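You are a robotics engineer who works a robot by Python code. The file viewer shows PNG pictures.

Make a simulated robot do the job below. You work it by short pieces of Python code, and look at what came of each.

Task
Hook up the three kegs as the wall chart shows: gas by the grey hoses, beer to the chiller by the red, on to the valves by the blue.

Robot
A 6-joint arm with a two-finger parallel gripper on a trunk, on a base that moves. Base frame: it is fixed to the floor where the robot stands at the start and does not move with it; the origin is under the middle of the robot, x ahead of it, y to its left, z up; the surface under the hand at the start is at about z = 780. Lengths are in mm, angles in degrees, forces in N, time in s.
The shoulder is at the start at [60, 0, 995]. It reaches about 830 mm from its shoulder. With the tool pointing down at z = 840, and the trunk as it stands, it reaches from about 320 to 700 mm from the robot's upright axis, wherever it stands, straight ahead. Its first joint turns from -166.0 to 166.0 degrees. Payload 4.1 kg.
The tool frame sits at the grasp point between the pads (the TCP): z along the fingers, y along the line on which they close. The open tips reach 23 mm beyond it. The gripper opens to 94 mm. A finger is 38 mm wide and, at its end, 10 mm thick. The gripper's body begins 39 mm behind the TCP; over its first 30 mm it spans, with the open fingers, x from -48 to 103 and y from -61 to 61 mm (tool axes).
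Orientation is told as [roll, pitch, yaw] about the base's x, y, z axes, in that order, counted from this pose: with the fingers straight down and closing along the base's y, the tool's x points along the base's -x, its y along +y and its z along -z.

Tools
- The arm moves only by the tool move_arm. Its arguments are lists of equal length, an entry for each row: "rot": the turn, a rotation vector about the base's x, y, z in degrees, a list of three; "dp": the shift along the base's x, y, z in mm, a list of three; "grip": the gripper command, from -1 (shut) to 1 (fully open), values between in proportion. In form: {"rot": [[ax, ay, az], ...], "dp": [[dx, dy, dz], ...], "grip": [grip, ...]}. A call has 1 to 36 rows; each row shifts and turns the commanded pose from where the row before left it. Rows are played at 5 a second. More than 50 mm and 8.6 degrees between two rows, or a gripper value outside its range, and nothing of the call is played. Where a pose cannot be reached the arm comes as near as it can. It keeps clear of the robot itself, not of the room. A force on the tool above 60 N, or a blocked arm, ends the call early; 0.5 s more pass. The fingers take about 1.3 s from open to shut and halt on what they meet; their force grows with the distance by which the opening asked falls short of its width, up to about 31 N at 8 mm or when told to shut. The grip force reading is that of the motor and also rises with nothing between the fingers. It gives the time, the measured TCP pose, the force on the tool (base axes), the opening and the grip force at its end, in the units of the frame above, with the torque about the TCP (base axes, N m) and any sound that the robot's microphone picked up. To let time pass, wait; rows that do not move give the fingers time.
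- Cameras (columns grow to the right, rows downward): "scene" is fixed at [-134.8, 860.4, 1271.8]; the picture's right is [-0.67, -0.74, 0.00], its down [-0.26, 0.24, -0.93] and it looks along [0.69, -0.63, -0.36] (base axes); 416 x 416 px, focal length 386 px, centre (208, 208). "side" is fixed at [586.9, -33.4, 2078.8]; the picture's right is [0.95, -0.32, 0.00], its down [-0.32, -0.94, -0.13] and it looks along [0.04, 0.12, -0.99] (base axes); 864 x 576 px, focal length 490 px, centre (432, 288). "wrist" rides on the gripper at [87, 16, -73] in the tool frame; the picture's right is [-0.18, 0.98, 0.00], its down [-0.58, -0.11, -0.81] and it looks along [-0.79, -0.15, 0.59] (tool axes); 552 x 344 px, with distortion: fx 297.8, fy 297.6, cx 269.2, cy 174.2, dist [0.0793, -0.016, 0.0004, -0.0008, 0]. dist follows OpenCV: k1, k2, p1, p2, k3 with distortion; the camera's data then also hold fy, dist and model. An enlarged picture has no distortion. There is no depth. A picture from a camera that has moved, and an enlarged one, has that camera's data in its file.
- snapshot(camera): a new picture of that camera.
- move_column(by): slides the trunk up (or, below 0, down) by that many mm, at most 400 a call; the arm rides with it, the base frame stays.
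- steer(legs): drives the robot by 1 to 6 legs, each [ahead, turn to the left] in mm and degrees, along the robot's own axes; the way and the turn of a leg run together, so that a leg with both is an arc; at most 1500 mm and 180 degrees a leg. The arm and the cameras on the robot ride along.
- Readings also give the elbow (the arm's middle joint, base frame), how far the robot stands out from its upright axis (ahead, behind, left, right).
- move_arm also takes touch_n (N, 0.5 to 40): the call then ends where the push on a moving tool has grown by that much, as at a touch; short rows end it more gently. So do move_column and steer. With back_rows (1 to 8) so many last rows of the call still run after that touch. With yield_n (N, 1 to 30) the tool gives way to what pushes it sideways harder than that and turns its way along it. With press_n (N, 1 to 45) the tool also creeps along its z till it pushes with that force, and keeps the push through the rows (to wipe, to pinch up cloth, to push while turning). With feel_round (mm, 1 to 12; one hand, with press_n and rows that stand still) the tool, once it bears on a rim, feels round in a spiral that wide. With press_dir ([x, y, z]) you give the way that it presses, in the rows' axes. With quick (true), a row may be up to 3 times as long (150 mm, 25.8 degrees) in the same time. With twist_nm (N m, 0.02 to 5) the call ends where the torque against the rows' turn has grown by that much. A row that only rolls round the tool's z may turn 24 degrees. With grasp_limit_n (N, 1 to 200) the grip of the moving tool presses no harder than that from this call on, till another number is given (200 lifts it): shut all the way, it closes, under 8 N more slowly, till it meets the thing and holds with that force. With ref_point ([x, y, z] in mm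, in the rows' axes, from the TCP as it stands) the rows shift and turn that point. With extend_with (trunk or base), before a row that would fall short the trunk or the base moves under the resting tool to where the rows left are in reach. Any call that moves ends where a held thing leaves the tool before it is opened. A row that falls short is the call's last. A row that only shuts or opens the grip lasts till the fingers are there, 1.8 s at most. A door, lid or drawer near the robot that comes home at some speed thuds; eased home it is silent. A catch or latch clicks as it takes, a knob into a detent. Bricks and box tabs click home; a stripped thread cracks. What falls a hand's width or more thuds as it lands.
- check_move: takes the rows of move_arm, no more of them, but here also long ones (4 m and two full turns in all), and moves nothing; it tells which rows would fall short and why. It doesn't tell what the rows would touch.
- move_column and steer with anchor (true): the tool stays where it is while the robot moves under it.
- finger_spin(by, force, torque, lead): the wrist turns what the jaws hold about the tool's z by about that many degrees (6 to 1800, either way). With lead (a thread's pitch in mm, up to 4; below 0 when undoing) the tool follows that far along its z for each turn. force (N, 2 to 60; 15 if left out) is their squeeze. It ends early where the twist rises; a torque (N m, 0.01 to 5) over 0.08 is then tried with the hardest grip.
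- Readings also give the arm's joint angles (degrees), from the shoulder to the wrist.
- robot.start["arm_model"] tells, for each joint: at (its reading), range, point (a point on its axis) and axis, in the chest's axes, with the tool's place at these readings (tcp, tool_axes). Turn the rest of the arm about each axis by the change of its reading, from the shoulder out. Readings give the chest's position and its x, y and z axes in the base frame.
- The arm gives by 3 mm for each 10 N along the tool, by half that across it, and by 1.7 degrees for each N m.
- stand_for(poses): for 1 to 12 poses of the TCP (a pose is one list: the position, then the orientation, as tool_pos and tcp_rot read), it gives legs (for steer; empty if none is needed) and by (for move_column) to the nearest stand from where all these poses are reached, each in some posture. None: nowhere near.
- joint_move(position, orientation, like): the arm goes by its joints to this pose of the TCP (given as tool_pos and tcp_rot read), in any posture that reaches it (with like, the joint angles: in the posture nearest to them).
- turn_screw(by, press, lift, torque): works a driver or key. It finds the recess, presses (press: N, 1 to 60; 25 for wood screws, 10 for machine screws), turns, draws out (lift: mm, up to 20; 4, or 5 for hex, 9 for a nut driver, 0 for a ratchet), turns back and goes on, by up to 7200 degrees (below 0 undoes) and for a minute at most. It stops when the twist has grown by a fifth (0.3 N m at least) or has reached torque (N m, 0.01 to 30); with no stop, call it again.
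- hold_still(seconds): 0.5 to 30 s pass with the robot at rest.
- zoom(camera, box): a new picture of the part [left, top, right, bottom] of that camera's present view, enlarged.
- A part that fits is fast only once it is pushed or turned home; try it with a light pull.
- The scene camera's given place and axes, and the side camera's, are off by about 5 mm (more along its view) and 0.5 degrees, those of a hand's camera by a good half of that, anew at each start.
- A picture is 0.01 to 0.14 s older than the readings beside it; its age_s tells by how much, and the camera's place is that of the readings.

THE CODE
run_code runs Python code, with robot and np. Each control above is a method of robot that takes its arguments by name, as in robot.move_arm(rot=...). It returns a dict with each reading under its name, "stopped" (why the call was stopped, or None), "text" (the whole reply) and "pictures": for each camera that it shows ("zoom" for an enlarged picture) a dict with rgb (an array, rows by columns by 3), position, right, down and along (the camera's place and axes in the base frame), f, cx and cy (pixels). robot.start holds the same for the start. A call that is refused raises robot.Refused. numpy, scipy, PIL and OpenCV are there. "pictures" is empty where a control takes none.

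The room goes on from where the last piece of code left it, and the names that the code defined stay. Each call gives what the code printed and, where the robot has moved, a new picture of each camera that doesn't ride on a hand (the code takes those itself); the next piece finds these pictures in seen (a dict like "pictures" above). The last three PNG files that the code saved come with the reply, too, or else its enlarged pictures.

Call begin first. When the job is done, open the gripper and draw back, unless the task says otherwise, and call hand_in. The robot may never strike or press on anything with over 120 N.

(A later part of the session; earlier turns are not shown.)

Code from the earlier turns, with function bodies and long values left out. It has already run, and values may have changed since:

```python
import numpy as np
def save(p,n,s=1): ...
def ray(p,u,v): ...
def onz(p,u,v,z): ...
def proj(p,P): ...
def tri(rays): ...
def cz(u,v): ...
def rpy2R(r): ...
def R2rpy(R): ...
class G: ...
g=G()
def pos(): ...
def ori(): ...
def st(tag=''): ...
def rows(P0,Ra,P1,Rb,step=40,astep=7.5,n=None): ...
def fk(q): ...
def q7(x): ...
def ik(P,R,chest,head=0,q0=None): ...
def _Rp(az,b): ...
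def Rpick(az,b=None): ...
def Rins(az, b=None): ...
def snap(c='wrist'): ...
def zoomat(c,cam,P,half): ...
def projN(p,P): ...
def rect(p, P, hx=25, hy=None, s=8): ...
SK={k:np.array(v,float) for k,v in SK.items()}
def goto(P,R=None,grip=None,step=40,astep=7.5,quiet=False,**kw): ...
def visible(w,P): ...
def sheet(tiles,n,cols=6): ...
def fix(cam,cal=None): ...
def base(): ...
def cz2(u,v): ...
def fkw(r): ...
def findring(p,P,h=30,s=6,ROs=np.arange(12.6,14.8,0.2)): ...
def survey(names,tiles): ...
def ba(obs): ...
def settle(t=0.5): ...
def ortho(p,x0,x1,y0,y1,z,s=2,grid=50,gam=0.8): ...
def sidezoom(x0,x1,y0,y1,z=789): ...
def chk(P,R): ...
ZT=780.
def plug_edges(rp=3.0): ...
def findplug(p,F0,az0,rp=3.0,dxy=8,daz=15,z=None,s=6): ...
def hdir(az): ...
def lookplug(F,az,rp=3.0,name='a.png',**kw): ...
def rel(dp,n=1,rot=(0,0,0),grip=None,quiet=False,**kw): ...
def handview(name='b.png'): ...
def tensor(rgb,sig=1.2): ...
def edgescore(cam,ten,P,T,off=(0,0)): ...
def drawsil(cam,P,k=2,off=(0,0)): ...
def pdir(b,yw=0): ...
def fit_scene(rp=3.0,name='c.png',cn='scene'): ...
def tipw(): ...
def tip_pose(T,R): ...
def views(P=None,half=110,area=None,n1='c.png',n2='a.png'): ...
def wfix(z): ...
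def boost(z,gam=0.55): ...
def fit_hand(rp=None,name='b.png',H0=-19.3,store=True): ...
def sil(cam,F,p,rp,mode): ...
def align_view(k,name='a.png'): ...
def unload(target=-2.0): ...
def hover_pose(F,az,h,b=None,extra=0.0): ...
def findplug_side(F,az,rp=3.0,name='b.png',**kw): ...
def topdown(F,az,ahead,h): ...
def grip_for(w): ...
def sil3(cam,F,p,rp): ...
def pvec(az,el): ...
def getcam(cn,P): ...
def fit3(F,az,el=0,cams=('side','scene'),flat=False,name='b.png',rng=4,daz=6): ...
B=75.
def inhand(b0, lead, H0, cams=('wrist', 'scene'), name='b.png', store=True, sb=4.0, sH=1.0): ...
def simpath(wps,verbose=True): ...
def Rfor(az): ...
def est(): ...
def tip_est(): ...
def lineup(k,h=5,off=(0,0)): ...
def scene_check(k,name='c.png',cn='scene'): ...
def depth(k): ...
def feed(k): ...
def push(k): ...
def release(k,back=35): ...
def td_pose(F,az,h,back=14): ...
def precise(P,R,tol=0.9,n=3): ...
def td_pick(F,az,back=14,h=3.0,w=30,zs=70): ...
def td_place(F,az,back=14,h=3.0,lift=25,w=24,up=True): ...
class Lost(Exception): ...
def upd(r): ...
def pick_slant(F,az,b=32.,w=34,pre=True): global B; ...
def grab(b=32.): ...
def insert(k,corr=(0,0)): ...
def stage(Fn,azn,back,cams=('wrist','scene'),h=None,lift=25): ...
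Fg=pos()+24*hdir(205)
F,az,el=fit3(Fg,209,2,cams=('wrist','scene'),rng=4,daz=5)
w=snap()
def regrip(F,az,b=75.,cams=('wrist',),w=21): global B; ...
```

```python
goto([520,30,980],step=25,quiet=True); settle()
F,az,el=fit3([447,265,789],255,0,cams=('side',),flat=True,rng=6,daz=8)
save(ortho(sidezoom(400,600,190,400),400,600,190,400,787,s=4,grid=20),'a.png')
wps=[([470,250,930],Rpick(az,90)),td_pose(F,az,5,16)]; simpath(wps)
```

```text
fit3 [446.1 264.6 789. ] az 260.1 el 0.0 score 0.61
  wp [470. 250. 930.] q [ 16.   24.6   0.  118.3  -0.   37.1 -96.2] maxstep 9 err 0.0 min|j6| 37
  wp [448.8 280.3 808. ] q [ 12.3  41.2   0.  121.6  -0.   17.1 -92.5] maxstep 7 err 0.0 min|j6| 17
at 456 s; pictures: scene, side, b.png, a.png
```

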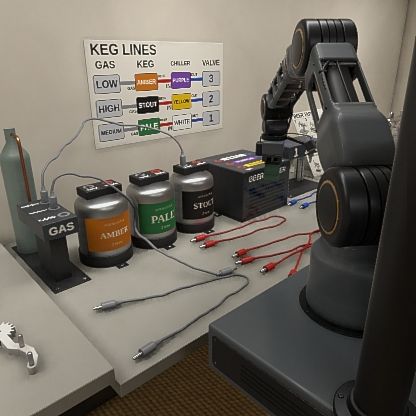

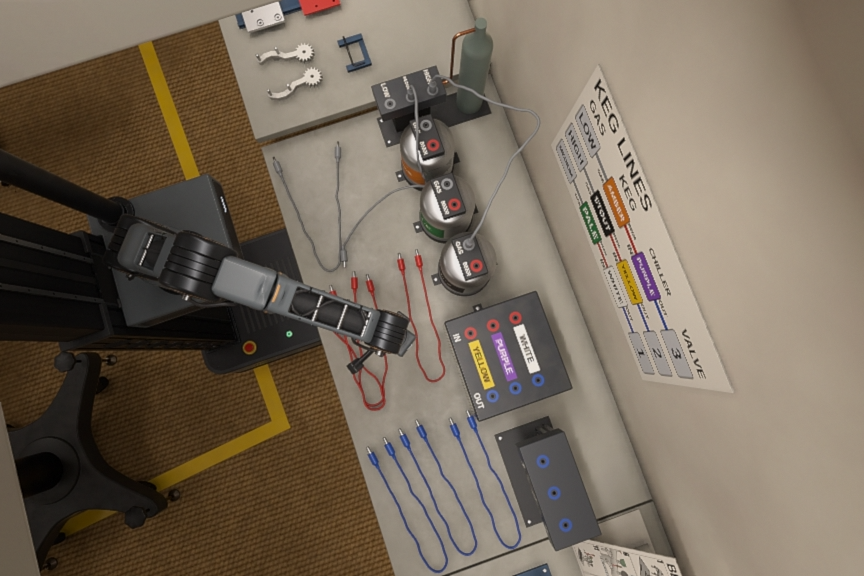

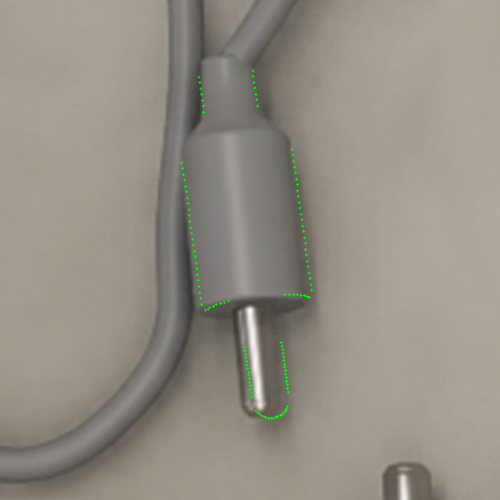

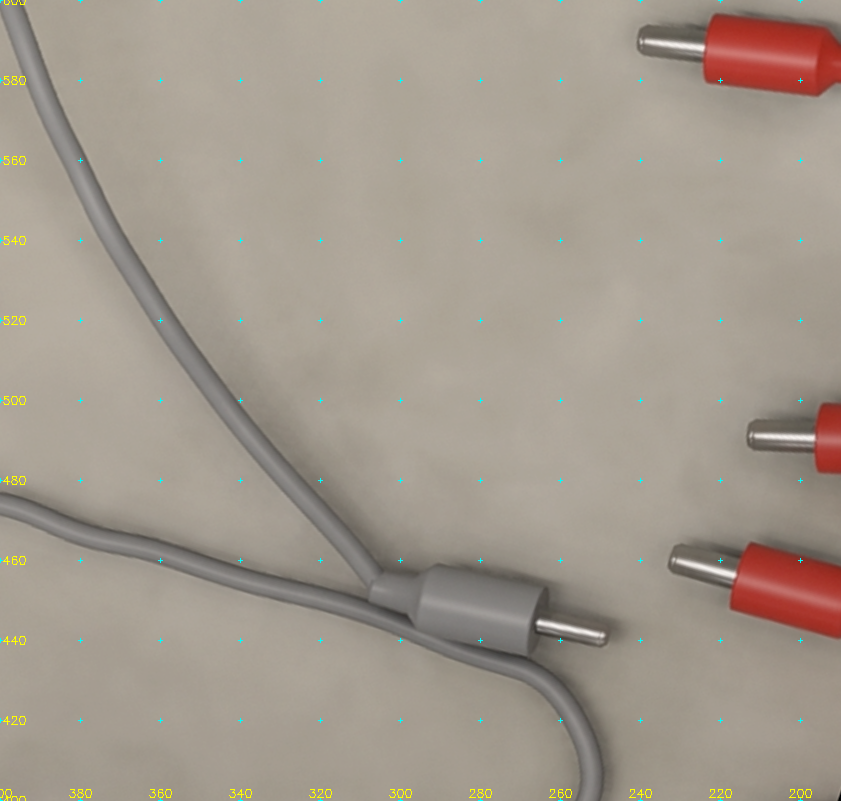

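```python
F=np.array([445,265,789.]);az=257
goto([470,250,930],Rpick(az,90),step=25,grip=grip_for(26),quiet=True)
P,R=td_pose(F,az,24,21); goto(P,R,step=15,quiet=True); precise(P,R,1.2,2)
rel([0,0,-17.5],n=8,touch_n=3)
rel([32,-2,0],n=8,grip=grip_for(22)); settle()
B=86.
Pe,Re=est(); Fg=Pe+21*hdir(az); Fg[2]=789
F,az2,_=fit3(Fg,az,0,cams=('wrist',),flat=True,rng=6,daz=6,name='a.png')
P,R=hover_pose(F,az,2.5,b=B); print(P,pos())
goto(P,R,step=3,astep=2,touch_n=3); settle()
save(getcam('scene',F),'c.png',2)
```

```text
rel t 463.5 pos [449.3, 285.3, 809.4] rot [-0.1, -0.1, 77.1] F [0.1, -0.2, 0.8] w 26.1 gf 0.0 J [12.0, 41.0, 0.0, 121.6, 0.0, 17.4, -88.9]   []
rel t 465.5 pos [482.1, 283.0, 809.4] rot [-0.1, -0.1, 77.1] F [-0.1, -0.2, 0.3] w 22.0 gf 0.5 J [11.3, 43.7, 0.0, 114.6, 0.0, 21.6, -88.2]   []
fit3 [478.6 261.9 789. ] az 262.6 el 0.0 score 0.57
[483.9 284.8 806.8] [482.1 282.9 809.4]
goto t 467.1 pos [483.9, 283.9, 806.5] rot [0.1, 3.7, 77.0] F [-0.6, -0.7, 1.1] w 22.0 gf 0.3 J [9.4, 44.3, 0.0, 113.9, -9.8, 22.4, -77.1]   []
at 468 s; pictures: scene, side, a.png, c.png
```

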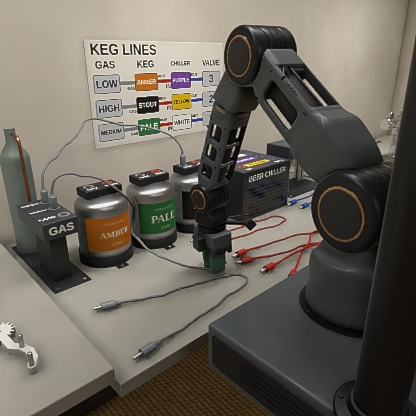

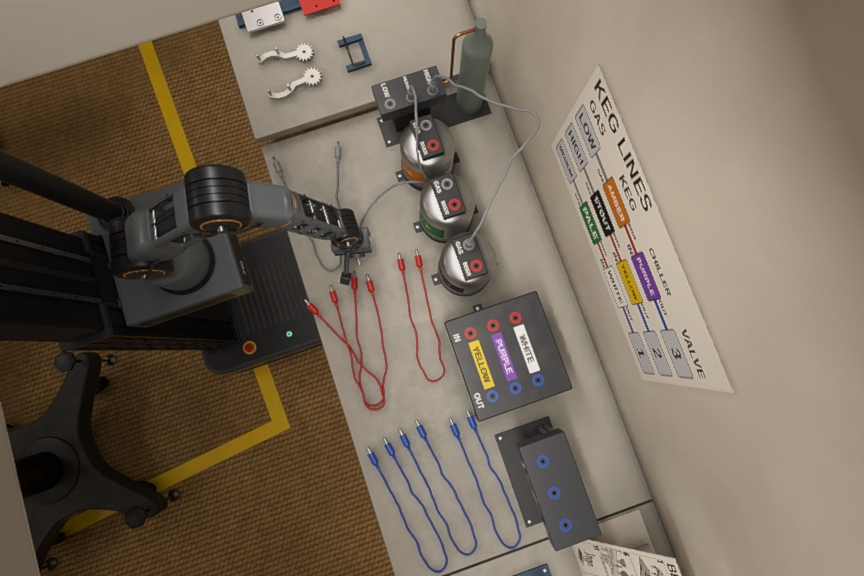

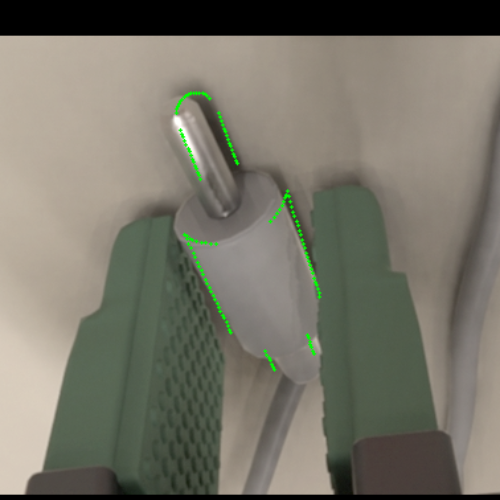

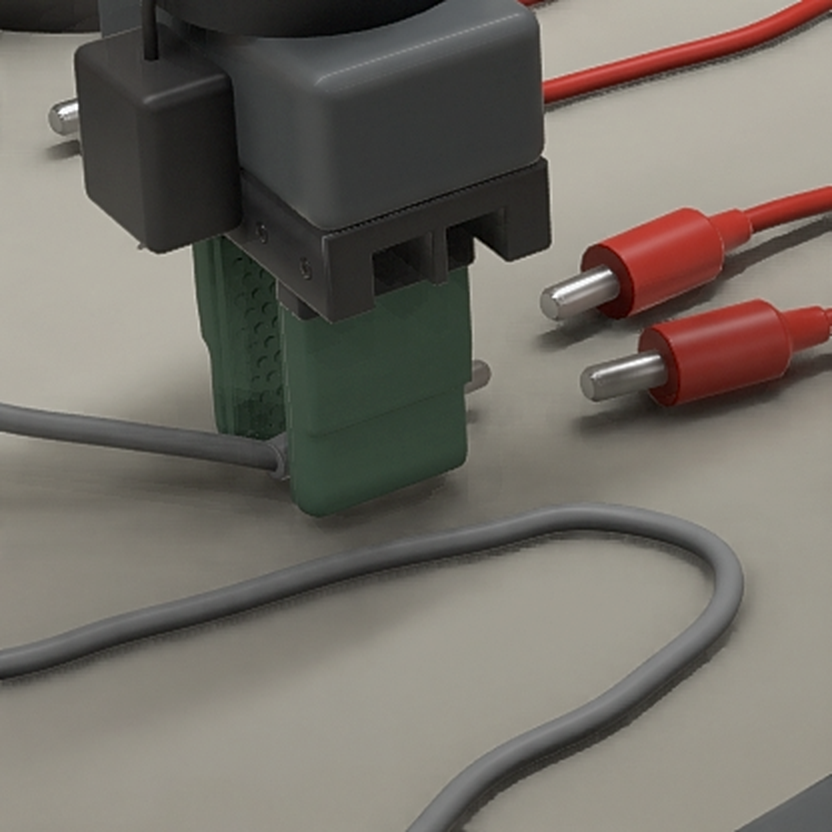

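```python
def final_grip(azh,b):
    rel([0,0,-6],n=8,touch_n=2.0,quiet=True); settle(0.6)
    lead=19*np.sin(np.radians(b))+23*np.cos(np.radians(b))+3
    Pe,Re=est(); Fg=Pe+lead*hdir(azh); Fg[2]=ZT+9
    F,az,_=fit3(Fg,azh,0,cams=('wrist',),flat=True,rng=5,daz=6,name='a.png')
    al=(F-Pe)@hdir(azh)-lead; print('along',round(al,1),'z',round(Pe[2],1))
    if abs(al)>1.2: rel(al*hdir(azh),n=2,quiet=True); settle()
    rel([0,0,0],grip=-1,quiet=True); settle(); st('closed')
    ims=[snap()['rgb'][:200,180:350]]
    rel([0,0,6],n=3,quiet=True)
    for i in range(3): settle(1.5); ims.append(snap()['rgb'][:200,180:350])
    print('w',g.r['gripper_width']); save(np.hstack(ims),'c.png',1.5)
    if g.r['gripper_width']<15: raise Lost('slipped')
    rel([0,0,30],n=4,quiet=True); settle()
final_grip(257,86.)
x=inhand(86,23.6,-15.3)
```

```text
rel t 469.3 pos [483.0, 284.9, 803.8] rot [0.1, 3.7, 77.0] F [-0.3, 0.4, 0.8] w 22.0 gf 0.1 J [9.4, 44.7, 0.0, 113.9, -9.9, 22.1, -77.0] STOP stopped in row 5: the force on the tool changed by as much as was asked; the commanded pose now lies on the row's line, as far along as the tool got []
fit3 [479.5 260.9 789. ] az 264.0 el 0.0 score 0.59
along 0.5 z 803.9
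closed t 471.2 pos [483.3, 285.0, 804.0] rot [0.4, 4.2, 77.2] F [-0.2, -0.8, 0.7] w 16.7 gf 30.7 J [9.2, 44.8, 0.0, 113.7, -10.9, 22.6, -75.9]   []
w 16.7
inhand [25.54, -0.52, -16.05, 84.51, -0.1, 1.17, -0.05] 0.6 tip_t [42.5 -0.6 20.1]
at 478 s; pictures: scene, side, a.png, c.png, b.png
```

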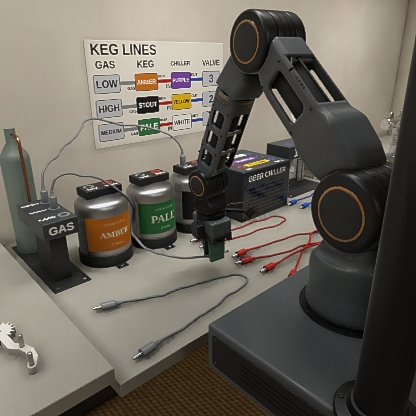

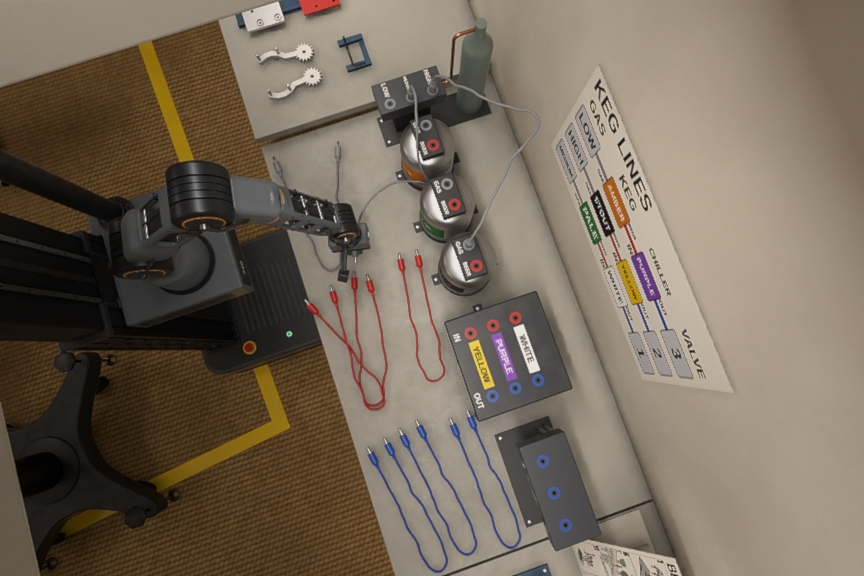

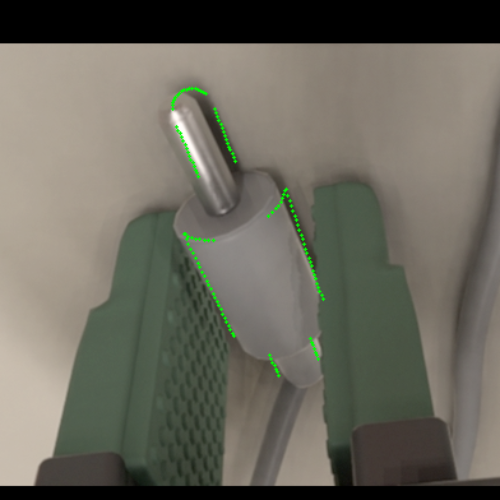

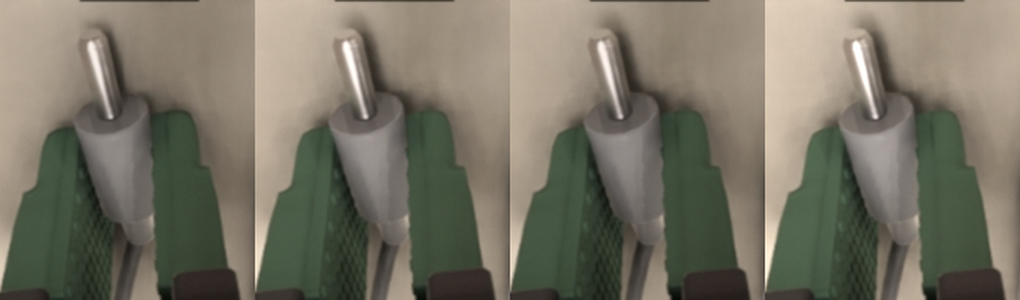

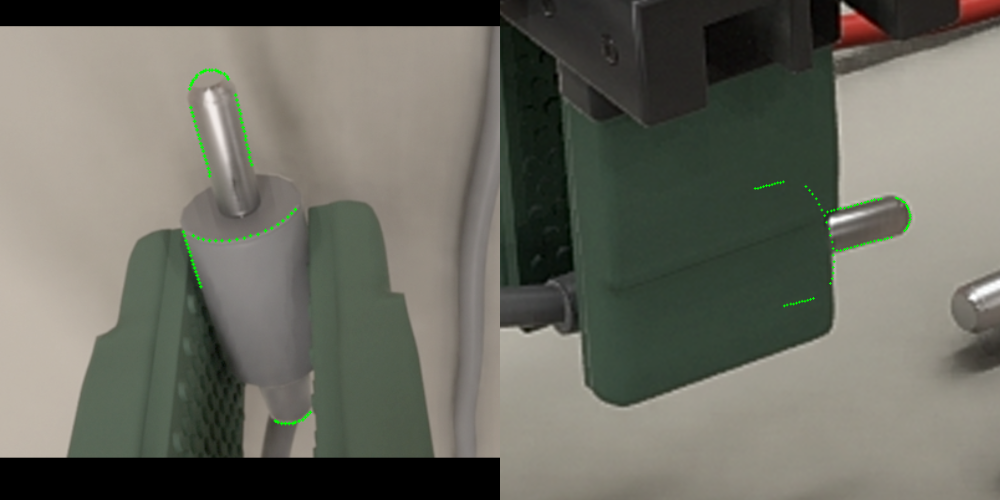

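```python
R=Rfor(25)
wps=[([470,250,1000],Rpick(230,90)),([490,230,1080],Rins(28,15)),([620,270,1090],R),tip_pose(SK['Pg']+[0,0,35],R),tip_pose(SK['Pg']+[0,0,-20],R)]
if simpath(wps):
    for P,Rr in wps[:3]: goto(P,Rr,step=18,astep=5,quiet=True)
settle(); st()
x=inhand(85.5,25,-15.5)
views([700,380,980],half=100,area=(560,900,60,680))
```

```text
wp [ 470.  250. 1000.] q [ 16.   15.9   0.  116.1  -0.   48.  -66.1] maxstep 7 err 0.0 min|j6| 31
  wp [ 490.  230. 1080.] q [ 22.7   8.1   0.  112.1  14.9  51.1 -59.3] maxstep 5 err 0.0 min|j6| 49
  wp [ 620.  270. 1090.] q [  23.8   25.9    0.   116.2  121.4   61.5 -148.1] maxstep 15 err 0.0 min|j6| 39
  wp [ 732.4  311.8 1059.3] q [  14.1   42.2    0.    93.6  127.7   52.7 -146.2] maxstep 8 err 0.0 min|j6| 53
  wp [ 732.4  311.8 1004.3] q [  14.1   49.     0.    92.5  130.9   56.3 -151.7] maxstep 4 err 0.0 min|j6| 55
 t 486.1 pos [619.8, 270.0, 1089.1] rot [0.4, -84.7, 24.5] F [-1.2, 0.2, -0.9] w 16.7 gf 31.1 J [24.2, 26.2, 0.0, 115.8, 121.5, 61.5, -148.1]   []
inhand [25.83, -0.34, -15.76, 85.97, -0.3, -0.03, -0.69] 0.73 tip_t [42.8 -0.5 18.9]
at 486 s; pictures: scene, side, b.png, c.png, a.png
```

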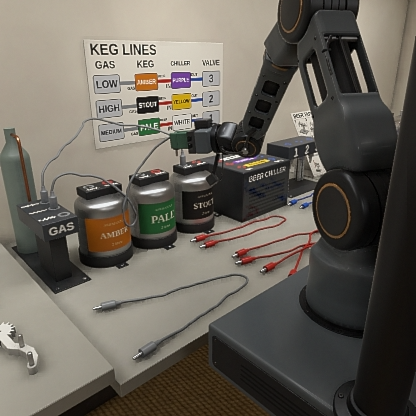

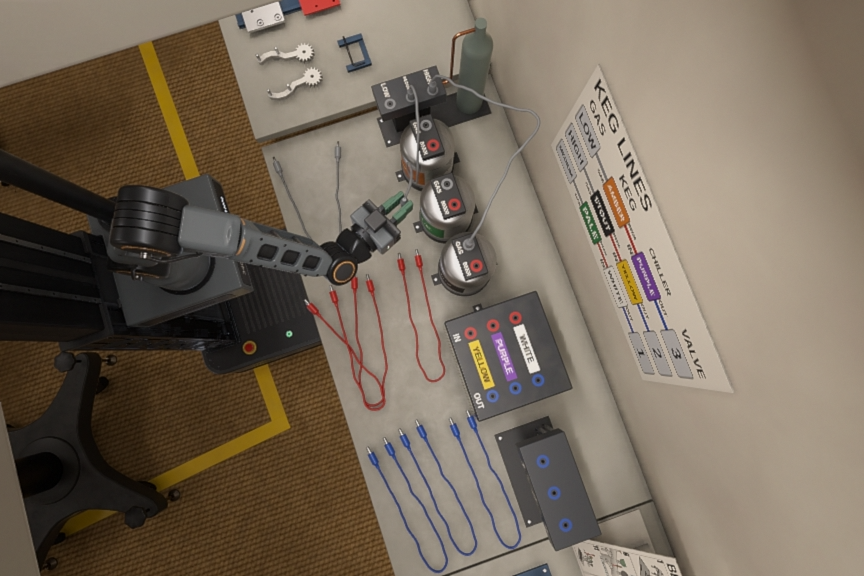

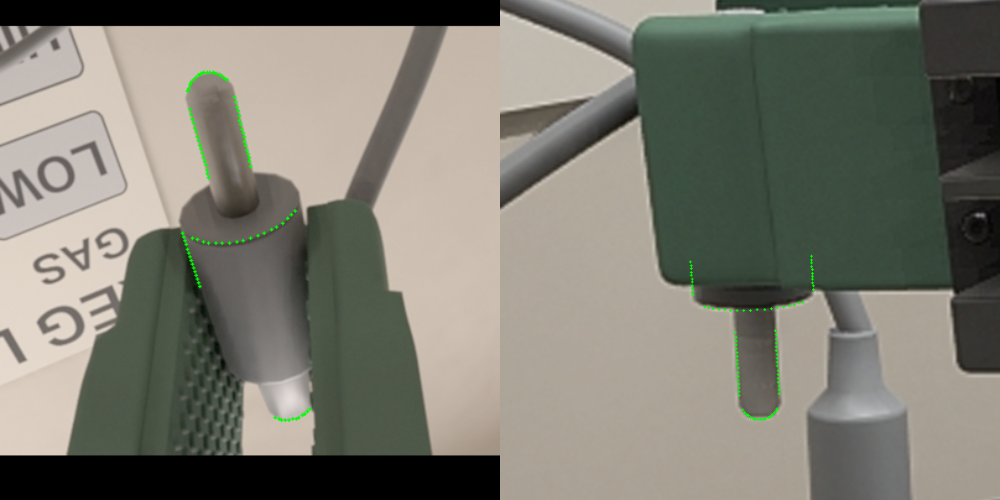

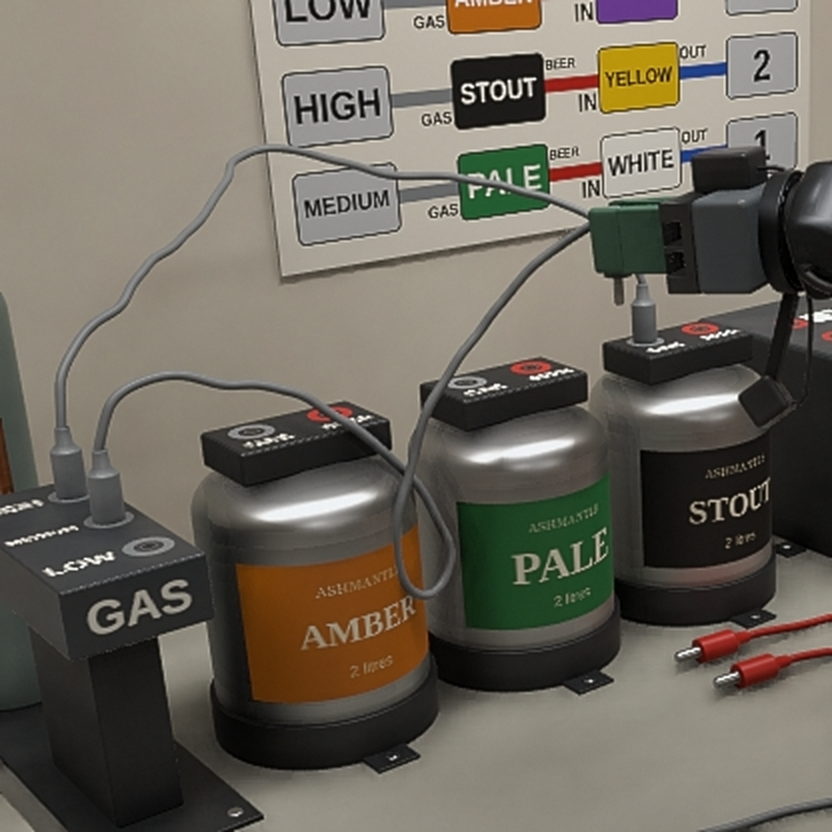

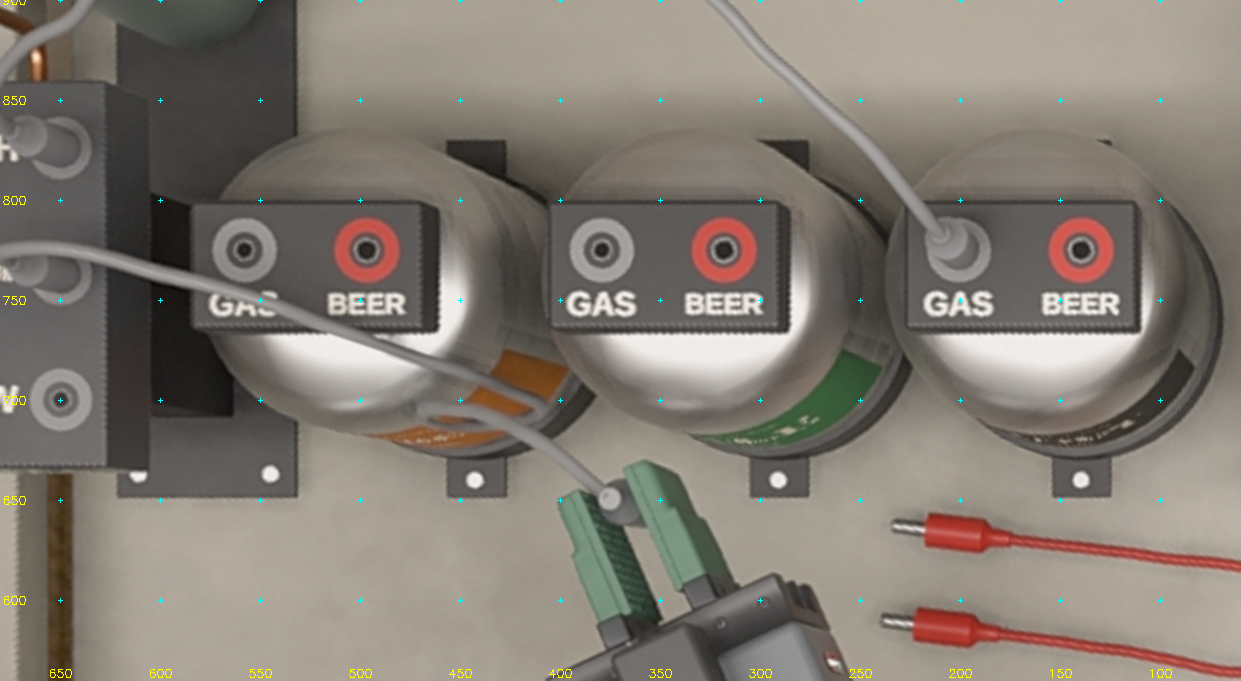

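```python
R=Rfor(25)
wps=[([630,200,1200],R),([640,130,1240],R)]
if simpath(wps):
    for P,Rr in wps: goto(P,Rr,step=12,astep=5,quiet=True)
settle(1.0); st()
views([700,350,1080],half=110)
```

```text
wp [ 630.  200. 1200.] q [  31.6   20.5    0.   102.4  106.    60.1 -125.7] maxstep 8 err 0.0 min|j6| 60
  wp [ 640.  130. 1240.] q [  37.9   26.     0.    86.8   97.1   63.6 -113.3] maxstep 8 err 0.0 min|j6| 62
 t 491.5 pos [641.8, 130.8, 1237.7] rot [4.7, -86.2, 20.6] F [0.4, 1.8, -2.5] w 16.7 gf 31.0 J [38.1, 26.5, 0.0, 86.4, 97.4, 63.8, -113.4]   []
at 491 s; pictures: scene, side, c.png
```

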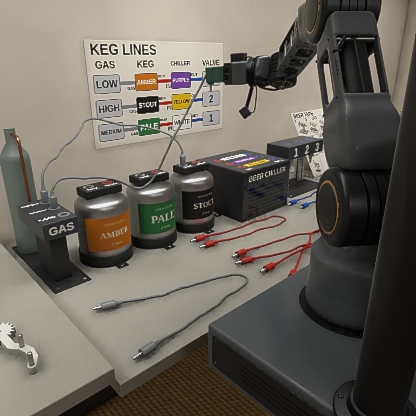

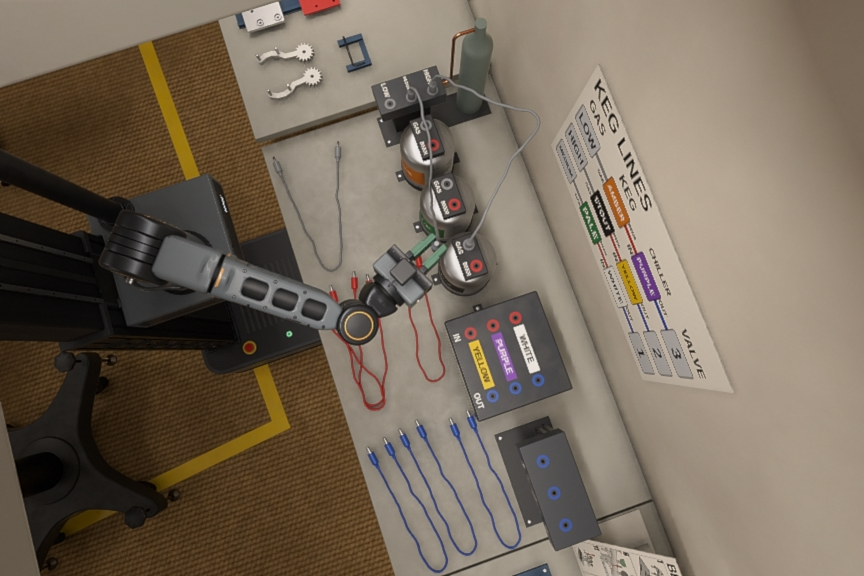

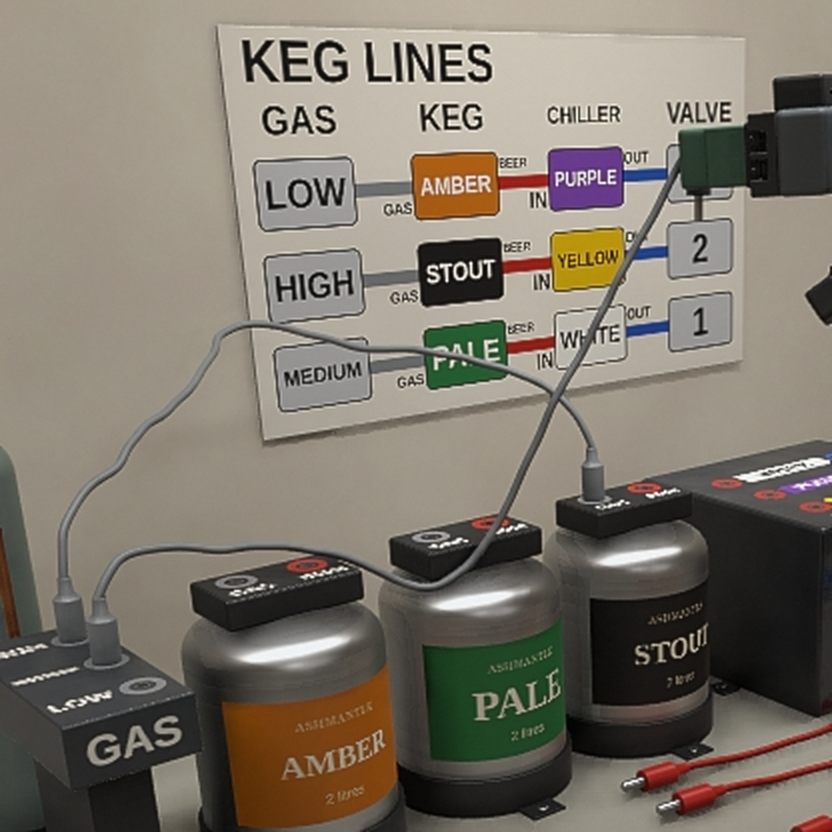

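```python
goto([610,170,1170],R,step=10); settle()
goto([480,200,1150],Rfor(15),step=10,touch_n=2.5); settle(1.0); st()
views([700,350,1040],half=110)
```

```text
goto t 493.6 pos [609.4, 170.5, 1172.3] rot [3.0, -86.0, 22.0] F [-0.8, 0.1, 0.1] w 16.7 gf 30.9 J [36.6, 23.0, 0.0, 103.9, 104.7, 64.9, -129.0]   []
goto t 499.9 pos [479.7, 200.2, 1149.2] rot [5.4, -86.0, 9.4] F [0.7, 0.5, -0.4] w 16.7 gf 31.6 J [43.4, 3.4, 0.0, 136.1, 112.9, 66.6, -142.8]   []
 t 500.9 pos [480.1, 200.1, 1149.3] rot [5.8, -86.0, 9.2] F [-0.9, 0.6, -0.3] w 16.7 gf 30.9 J [43.4, 3.4, 0.0, 136.0, 112.9, 66.6, -142.7]   []
at 501 s; pictures: scene, side, c.png
```

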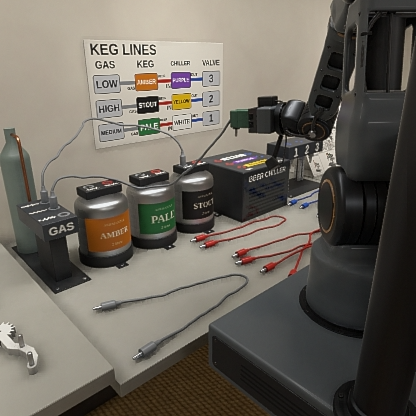

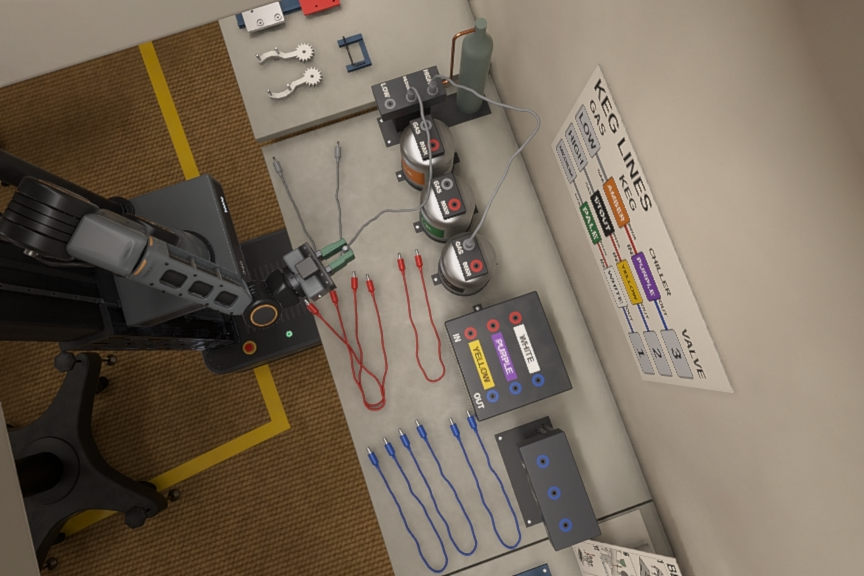

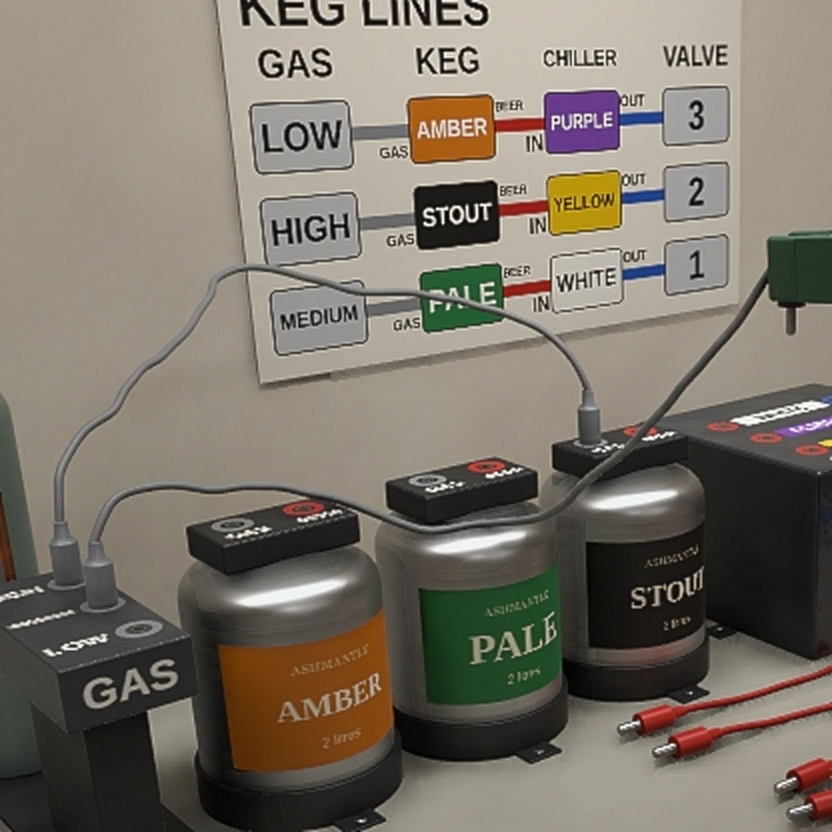

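```python
R=Rfor(20)
wps=[([490,310,1310],R)]
if simpath(wps): goto(*wps[0],step=10,touch_n=2.2)
settle(1.0); st()
views([700,400,1100],half=110)
```

```text
wp [ 490.  310. 1310.] q [  25.1  -20.2    0.   128.   101.8   46.3 -110.6] maxstep 9 err 0.0 min|j6| 46
goto t 509.2 pos [489.8, 308.8, 1308.1] rot [-0.2, -86.0, 19.8] F [-0.5, 1.2, -0.1] w 16.7 gf 31.1 J [25.3, -20.1, 0.0, 128.0, 102.3, 45.8, -111.3]   []
 t 510.2 pos [489.9, 308.8, 1307.9] rot [-0.2, -86.0, 19.8] F [0.4, 0.3, -0.4] w 16.7 gf 30.7 J [25.3, -20.1, 0.0, 128.0, 102.3, 45.8, -111.3]   []
at 510 s; pictures: scene, side, c.png
```

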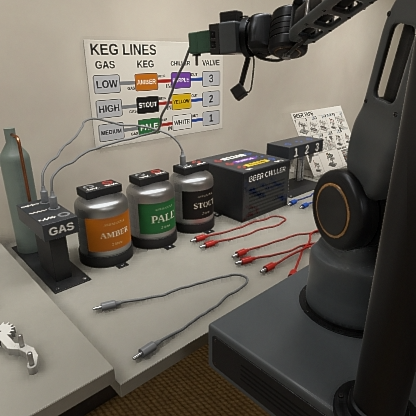

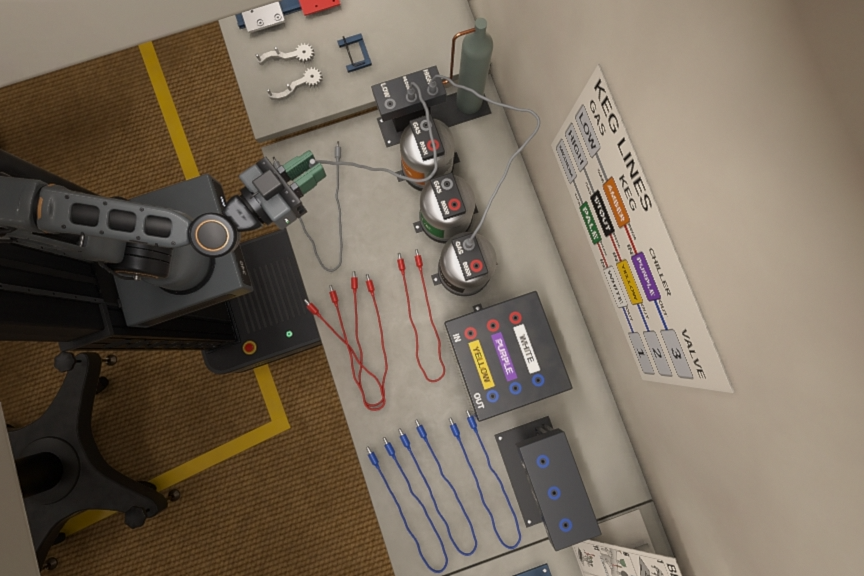

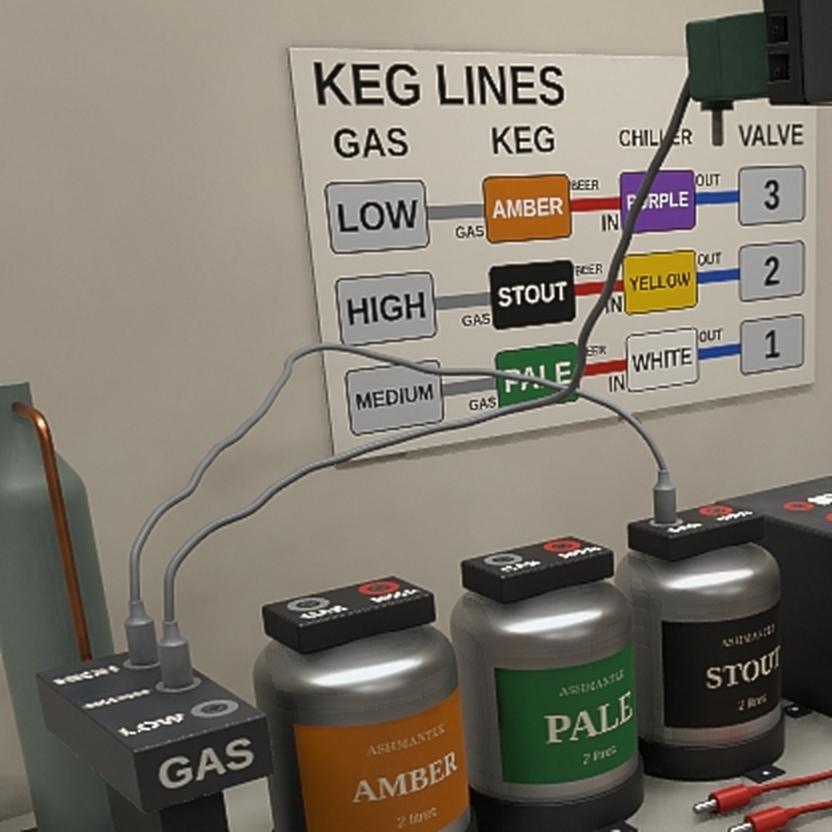

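```python
R=Rfor(25)
wps=[([600,300,1260],R),([680,305,1180],R)]
if simpath(wps): 
    for w_ in wps: goto(*w_,step=10,quiet=True)
settle(1.0); st()
views([750,400,1060],half=100)
```

```text
wp [ 600.  300. 1260.] q [  20.9    4.     0.   113.2  109.5   49.6 -122.5] maxstep 8 err 0.0 min|j6| 47
  wp [ 680.  305. 1180.] q [  16.6   22.6    0.   103.   119.6   49.8 -134.6] maxstep 9 err 0.0 min|j6| 50
 t 517.2 pos [681.1, 304.9, 1178.2] rot [5.7, -86.0, 19.5] F [0.1, -0.1, 0.2] w 16.7 gf 31.2 J [17.1, 23.1, 0.0, 102.6, 119.3, 50.0, -134.4]   []
at 517 s; pictures: scene, side, c.png
```

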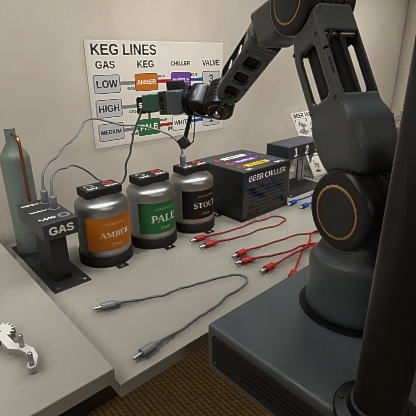

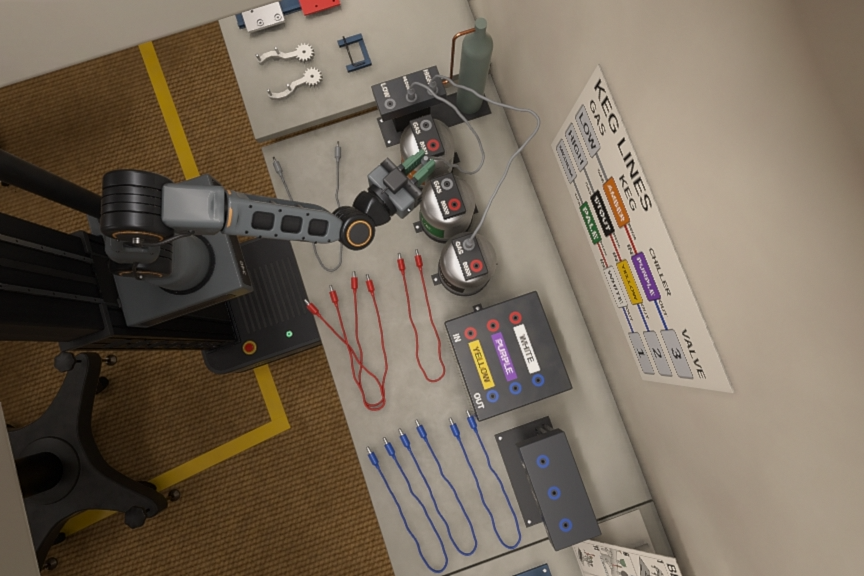

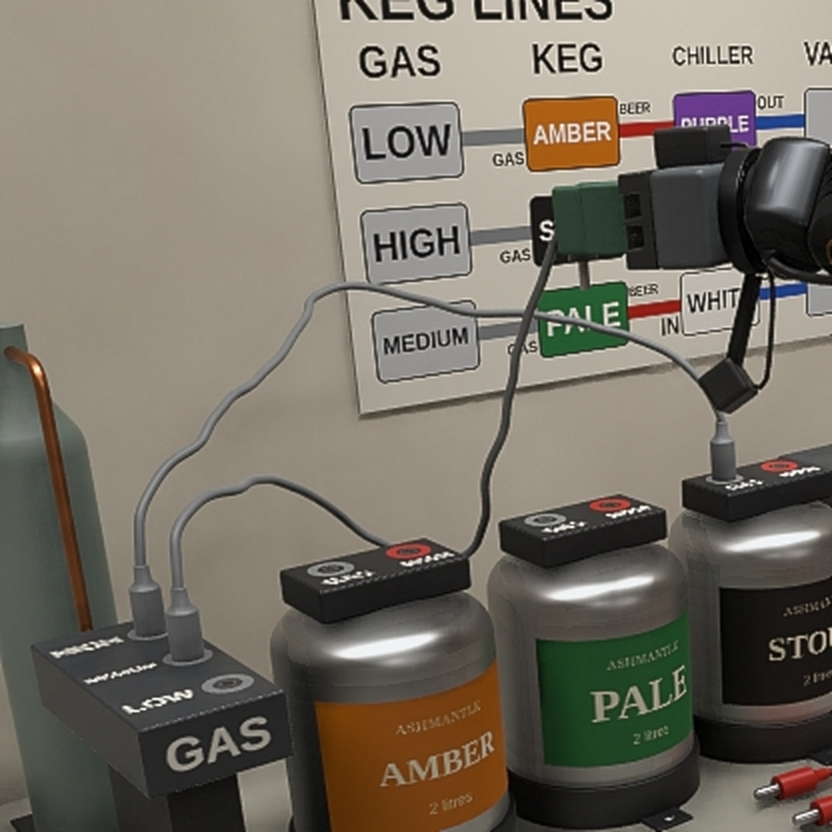

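```python
goto(*tip_pose(SK['Pg']+[0,0,70],R),step=10,quiet=True)
goto(*tip_pose(SK['Pg']+[0,0,25],R),step=8,quiet=True); settle()
x=inhand(85.5,25.5,-15.6)
R=Rfor(25); goto(*tip_pose(SK['Pg']+[0,0,15],R),step=8,quiet=True)
lineup('Pg'); e=scene_check('Pg','a.png')
views([750,400,1000],half=80)
```

```text
inhand [25.67, -0.42, -15.98, 85.7, -0.23, -0.34, -0.55] 0.71 tip_t [42.6 -0.6 19.3]
  lineup err [ 2.2 -0.8 -9.7]
  lineup err [ 0.1 -0.2 -0.4]
scene: socket minus tip (right,down) mm [0.2 0.2] ring 0.71 pin 0.84
at 524 s; pictures: scene, side, b.png, a.png, c.png
```

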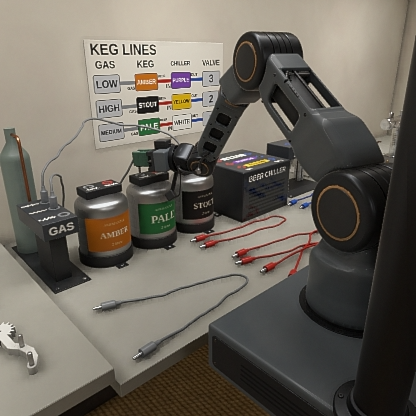

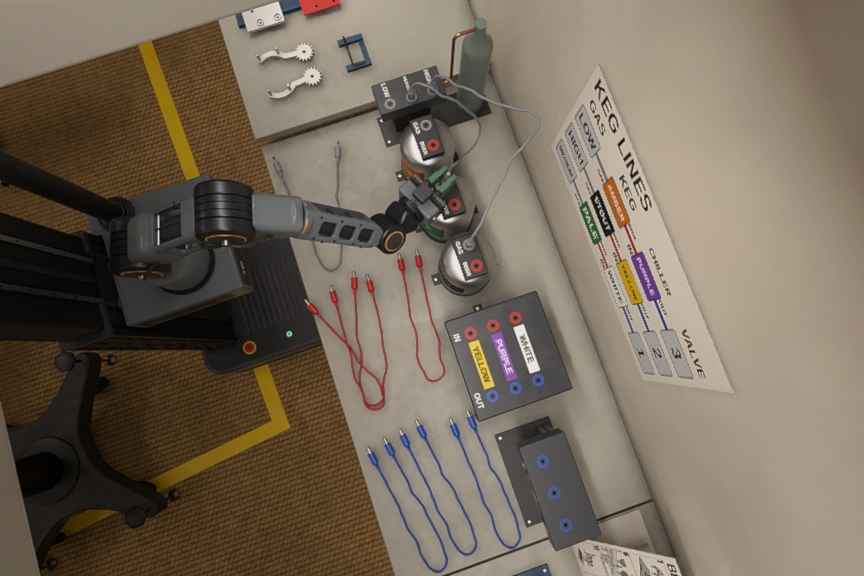

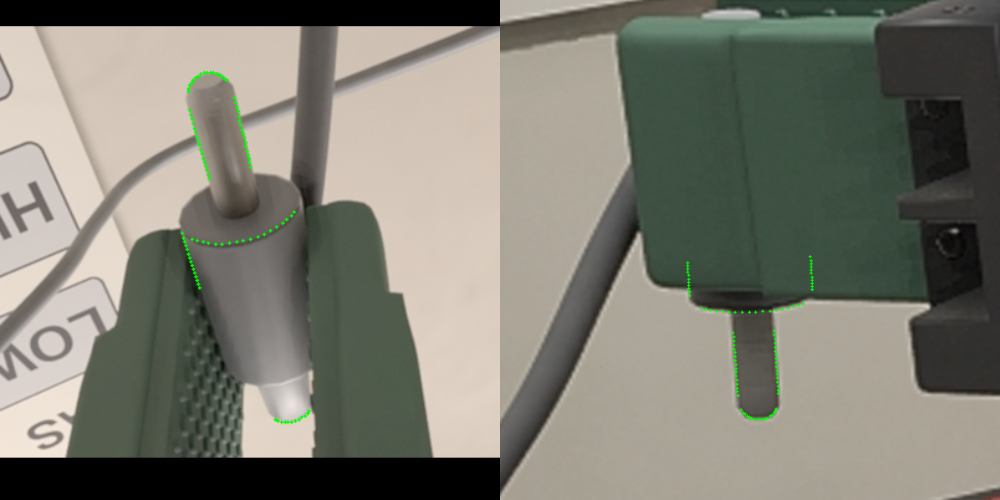

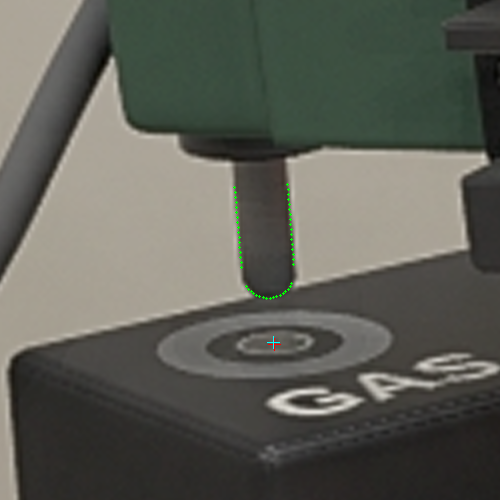

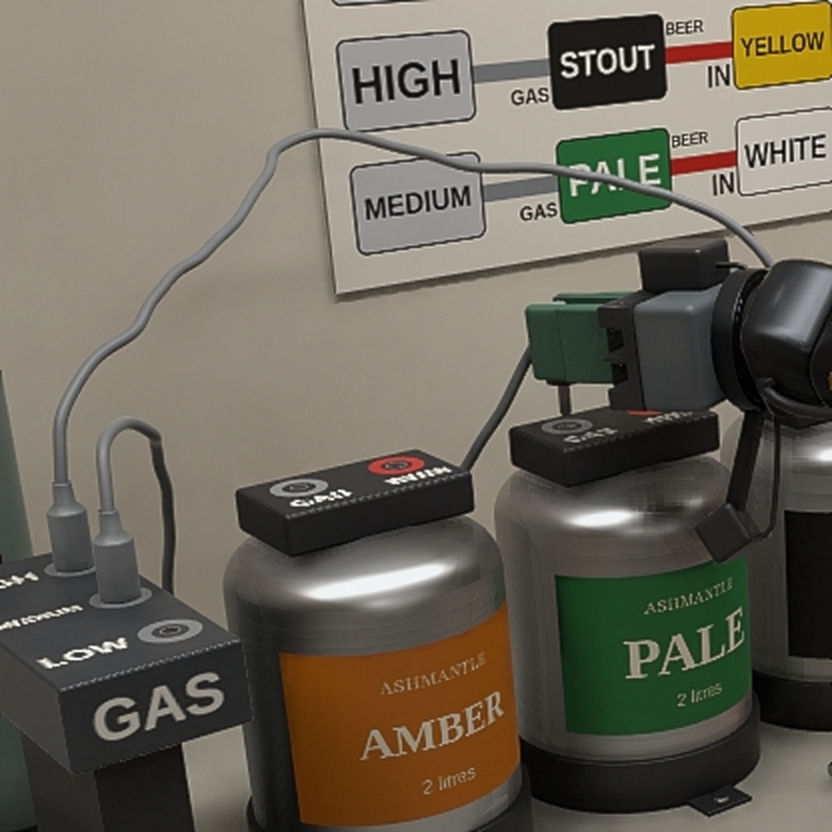

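```python
ok=insert('Pg')
if ok:
    release('Pg'); rel([-60,-20,40],n=5)
views([750,400,1000],half=80)
```

```text
entry 1.4 [-0.9, -0.6, -0.8]
   d 4.1 [0.0, 0.0, 0.6];   d 6.2 [0.6, -0.3, 1.6];   d 6.6 [-1.6, -0.9, 5.0];   d 9.7 [-0.4, -0.1, 2.6];   d 11.9 [0.2, -0.9, 3.8];   d 12.6 [-1.8, -1.0, 4.7];   d 13.6 [0.2, -2.9, 7.0];   d 14.2 [-1.2, -1.6, 8.5];   d 14.5 [-1.8, -0.9, 11.7];   d 15.5 [-2.0, 1.9, 12.9];   d 16.0 [0.0, 0.8, 13.1];  !! heard: snap
   d 18.5 [0.6, -0.4, 11.5];   d 18.6 [0.2, -0.1, 12.0];   d 19.6 [0.5, 0.1, 15.7];
snap True depth 19.6
pull [-0.5, -0.5, -6.3] tip [749.5 319.1 961.2]
depth under pull 19.4
released t 550.9 pos [690.8, 291.8, 1027.0] rot [1.0, -85.4, 24.3] F [-0.1, -0.4, -1.1] w 31.5 gf 0.0 J [18.2, 42.1, 0.0, 102.1, 128.5, 60.6, -152.6]   []
rel t 552.4 pos [628.7, 271.3, 1065.6] rot [1.3, -85.5, 23.9] F [-0.5, -0.2, 0.4] w 31.5 gf 0.2 J [23.5, 30.7, 0.0, 114.4, 123.6, 63.6, -151.3]   []
at 552 s; pictures: scene, side, c.png
```

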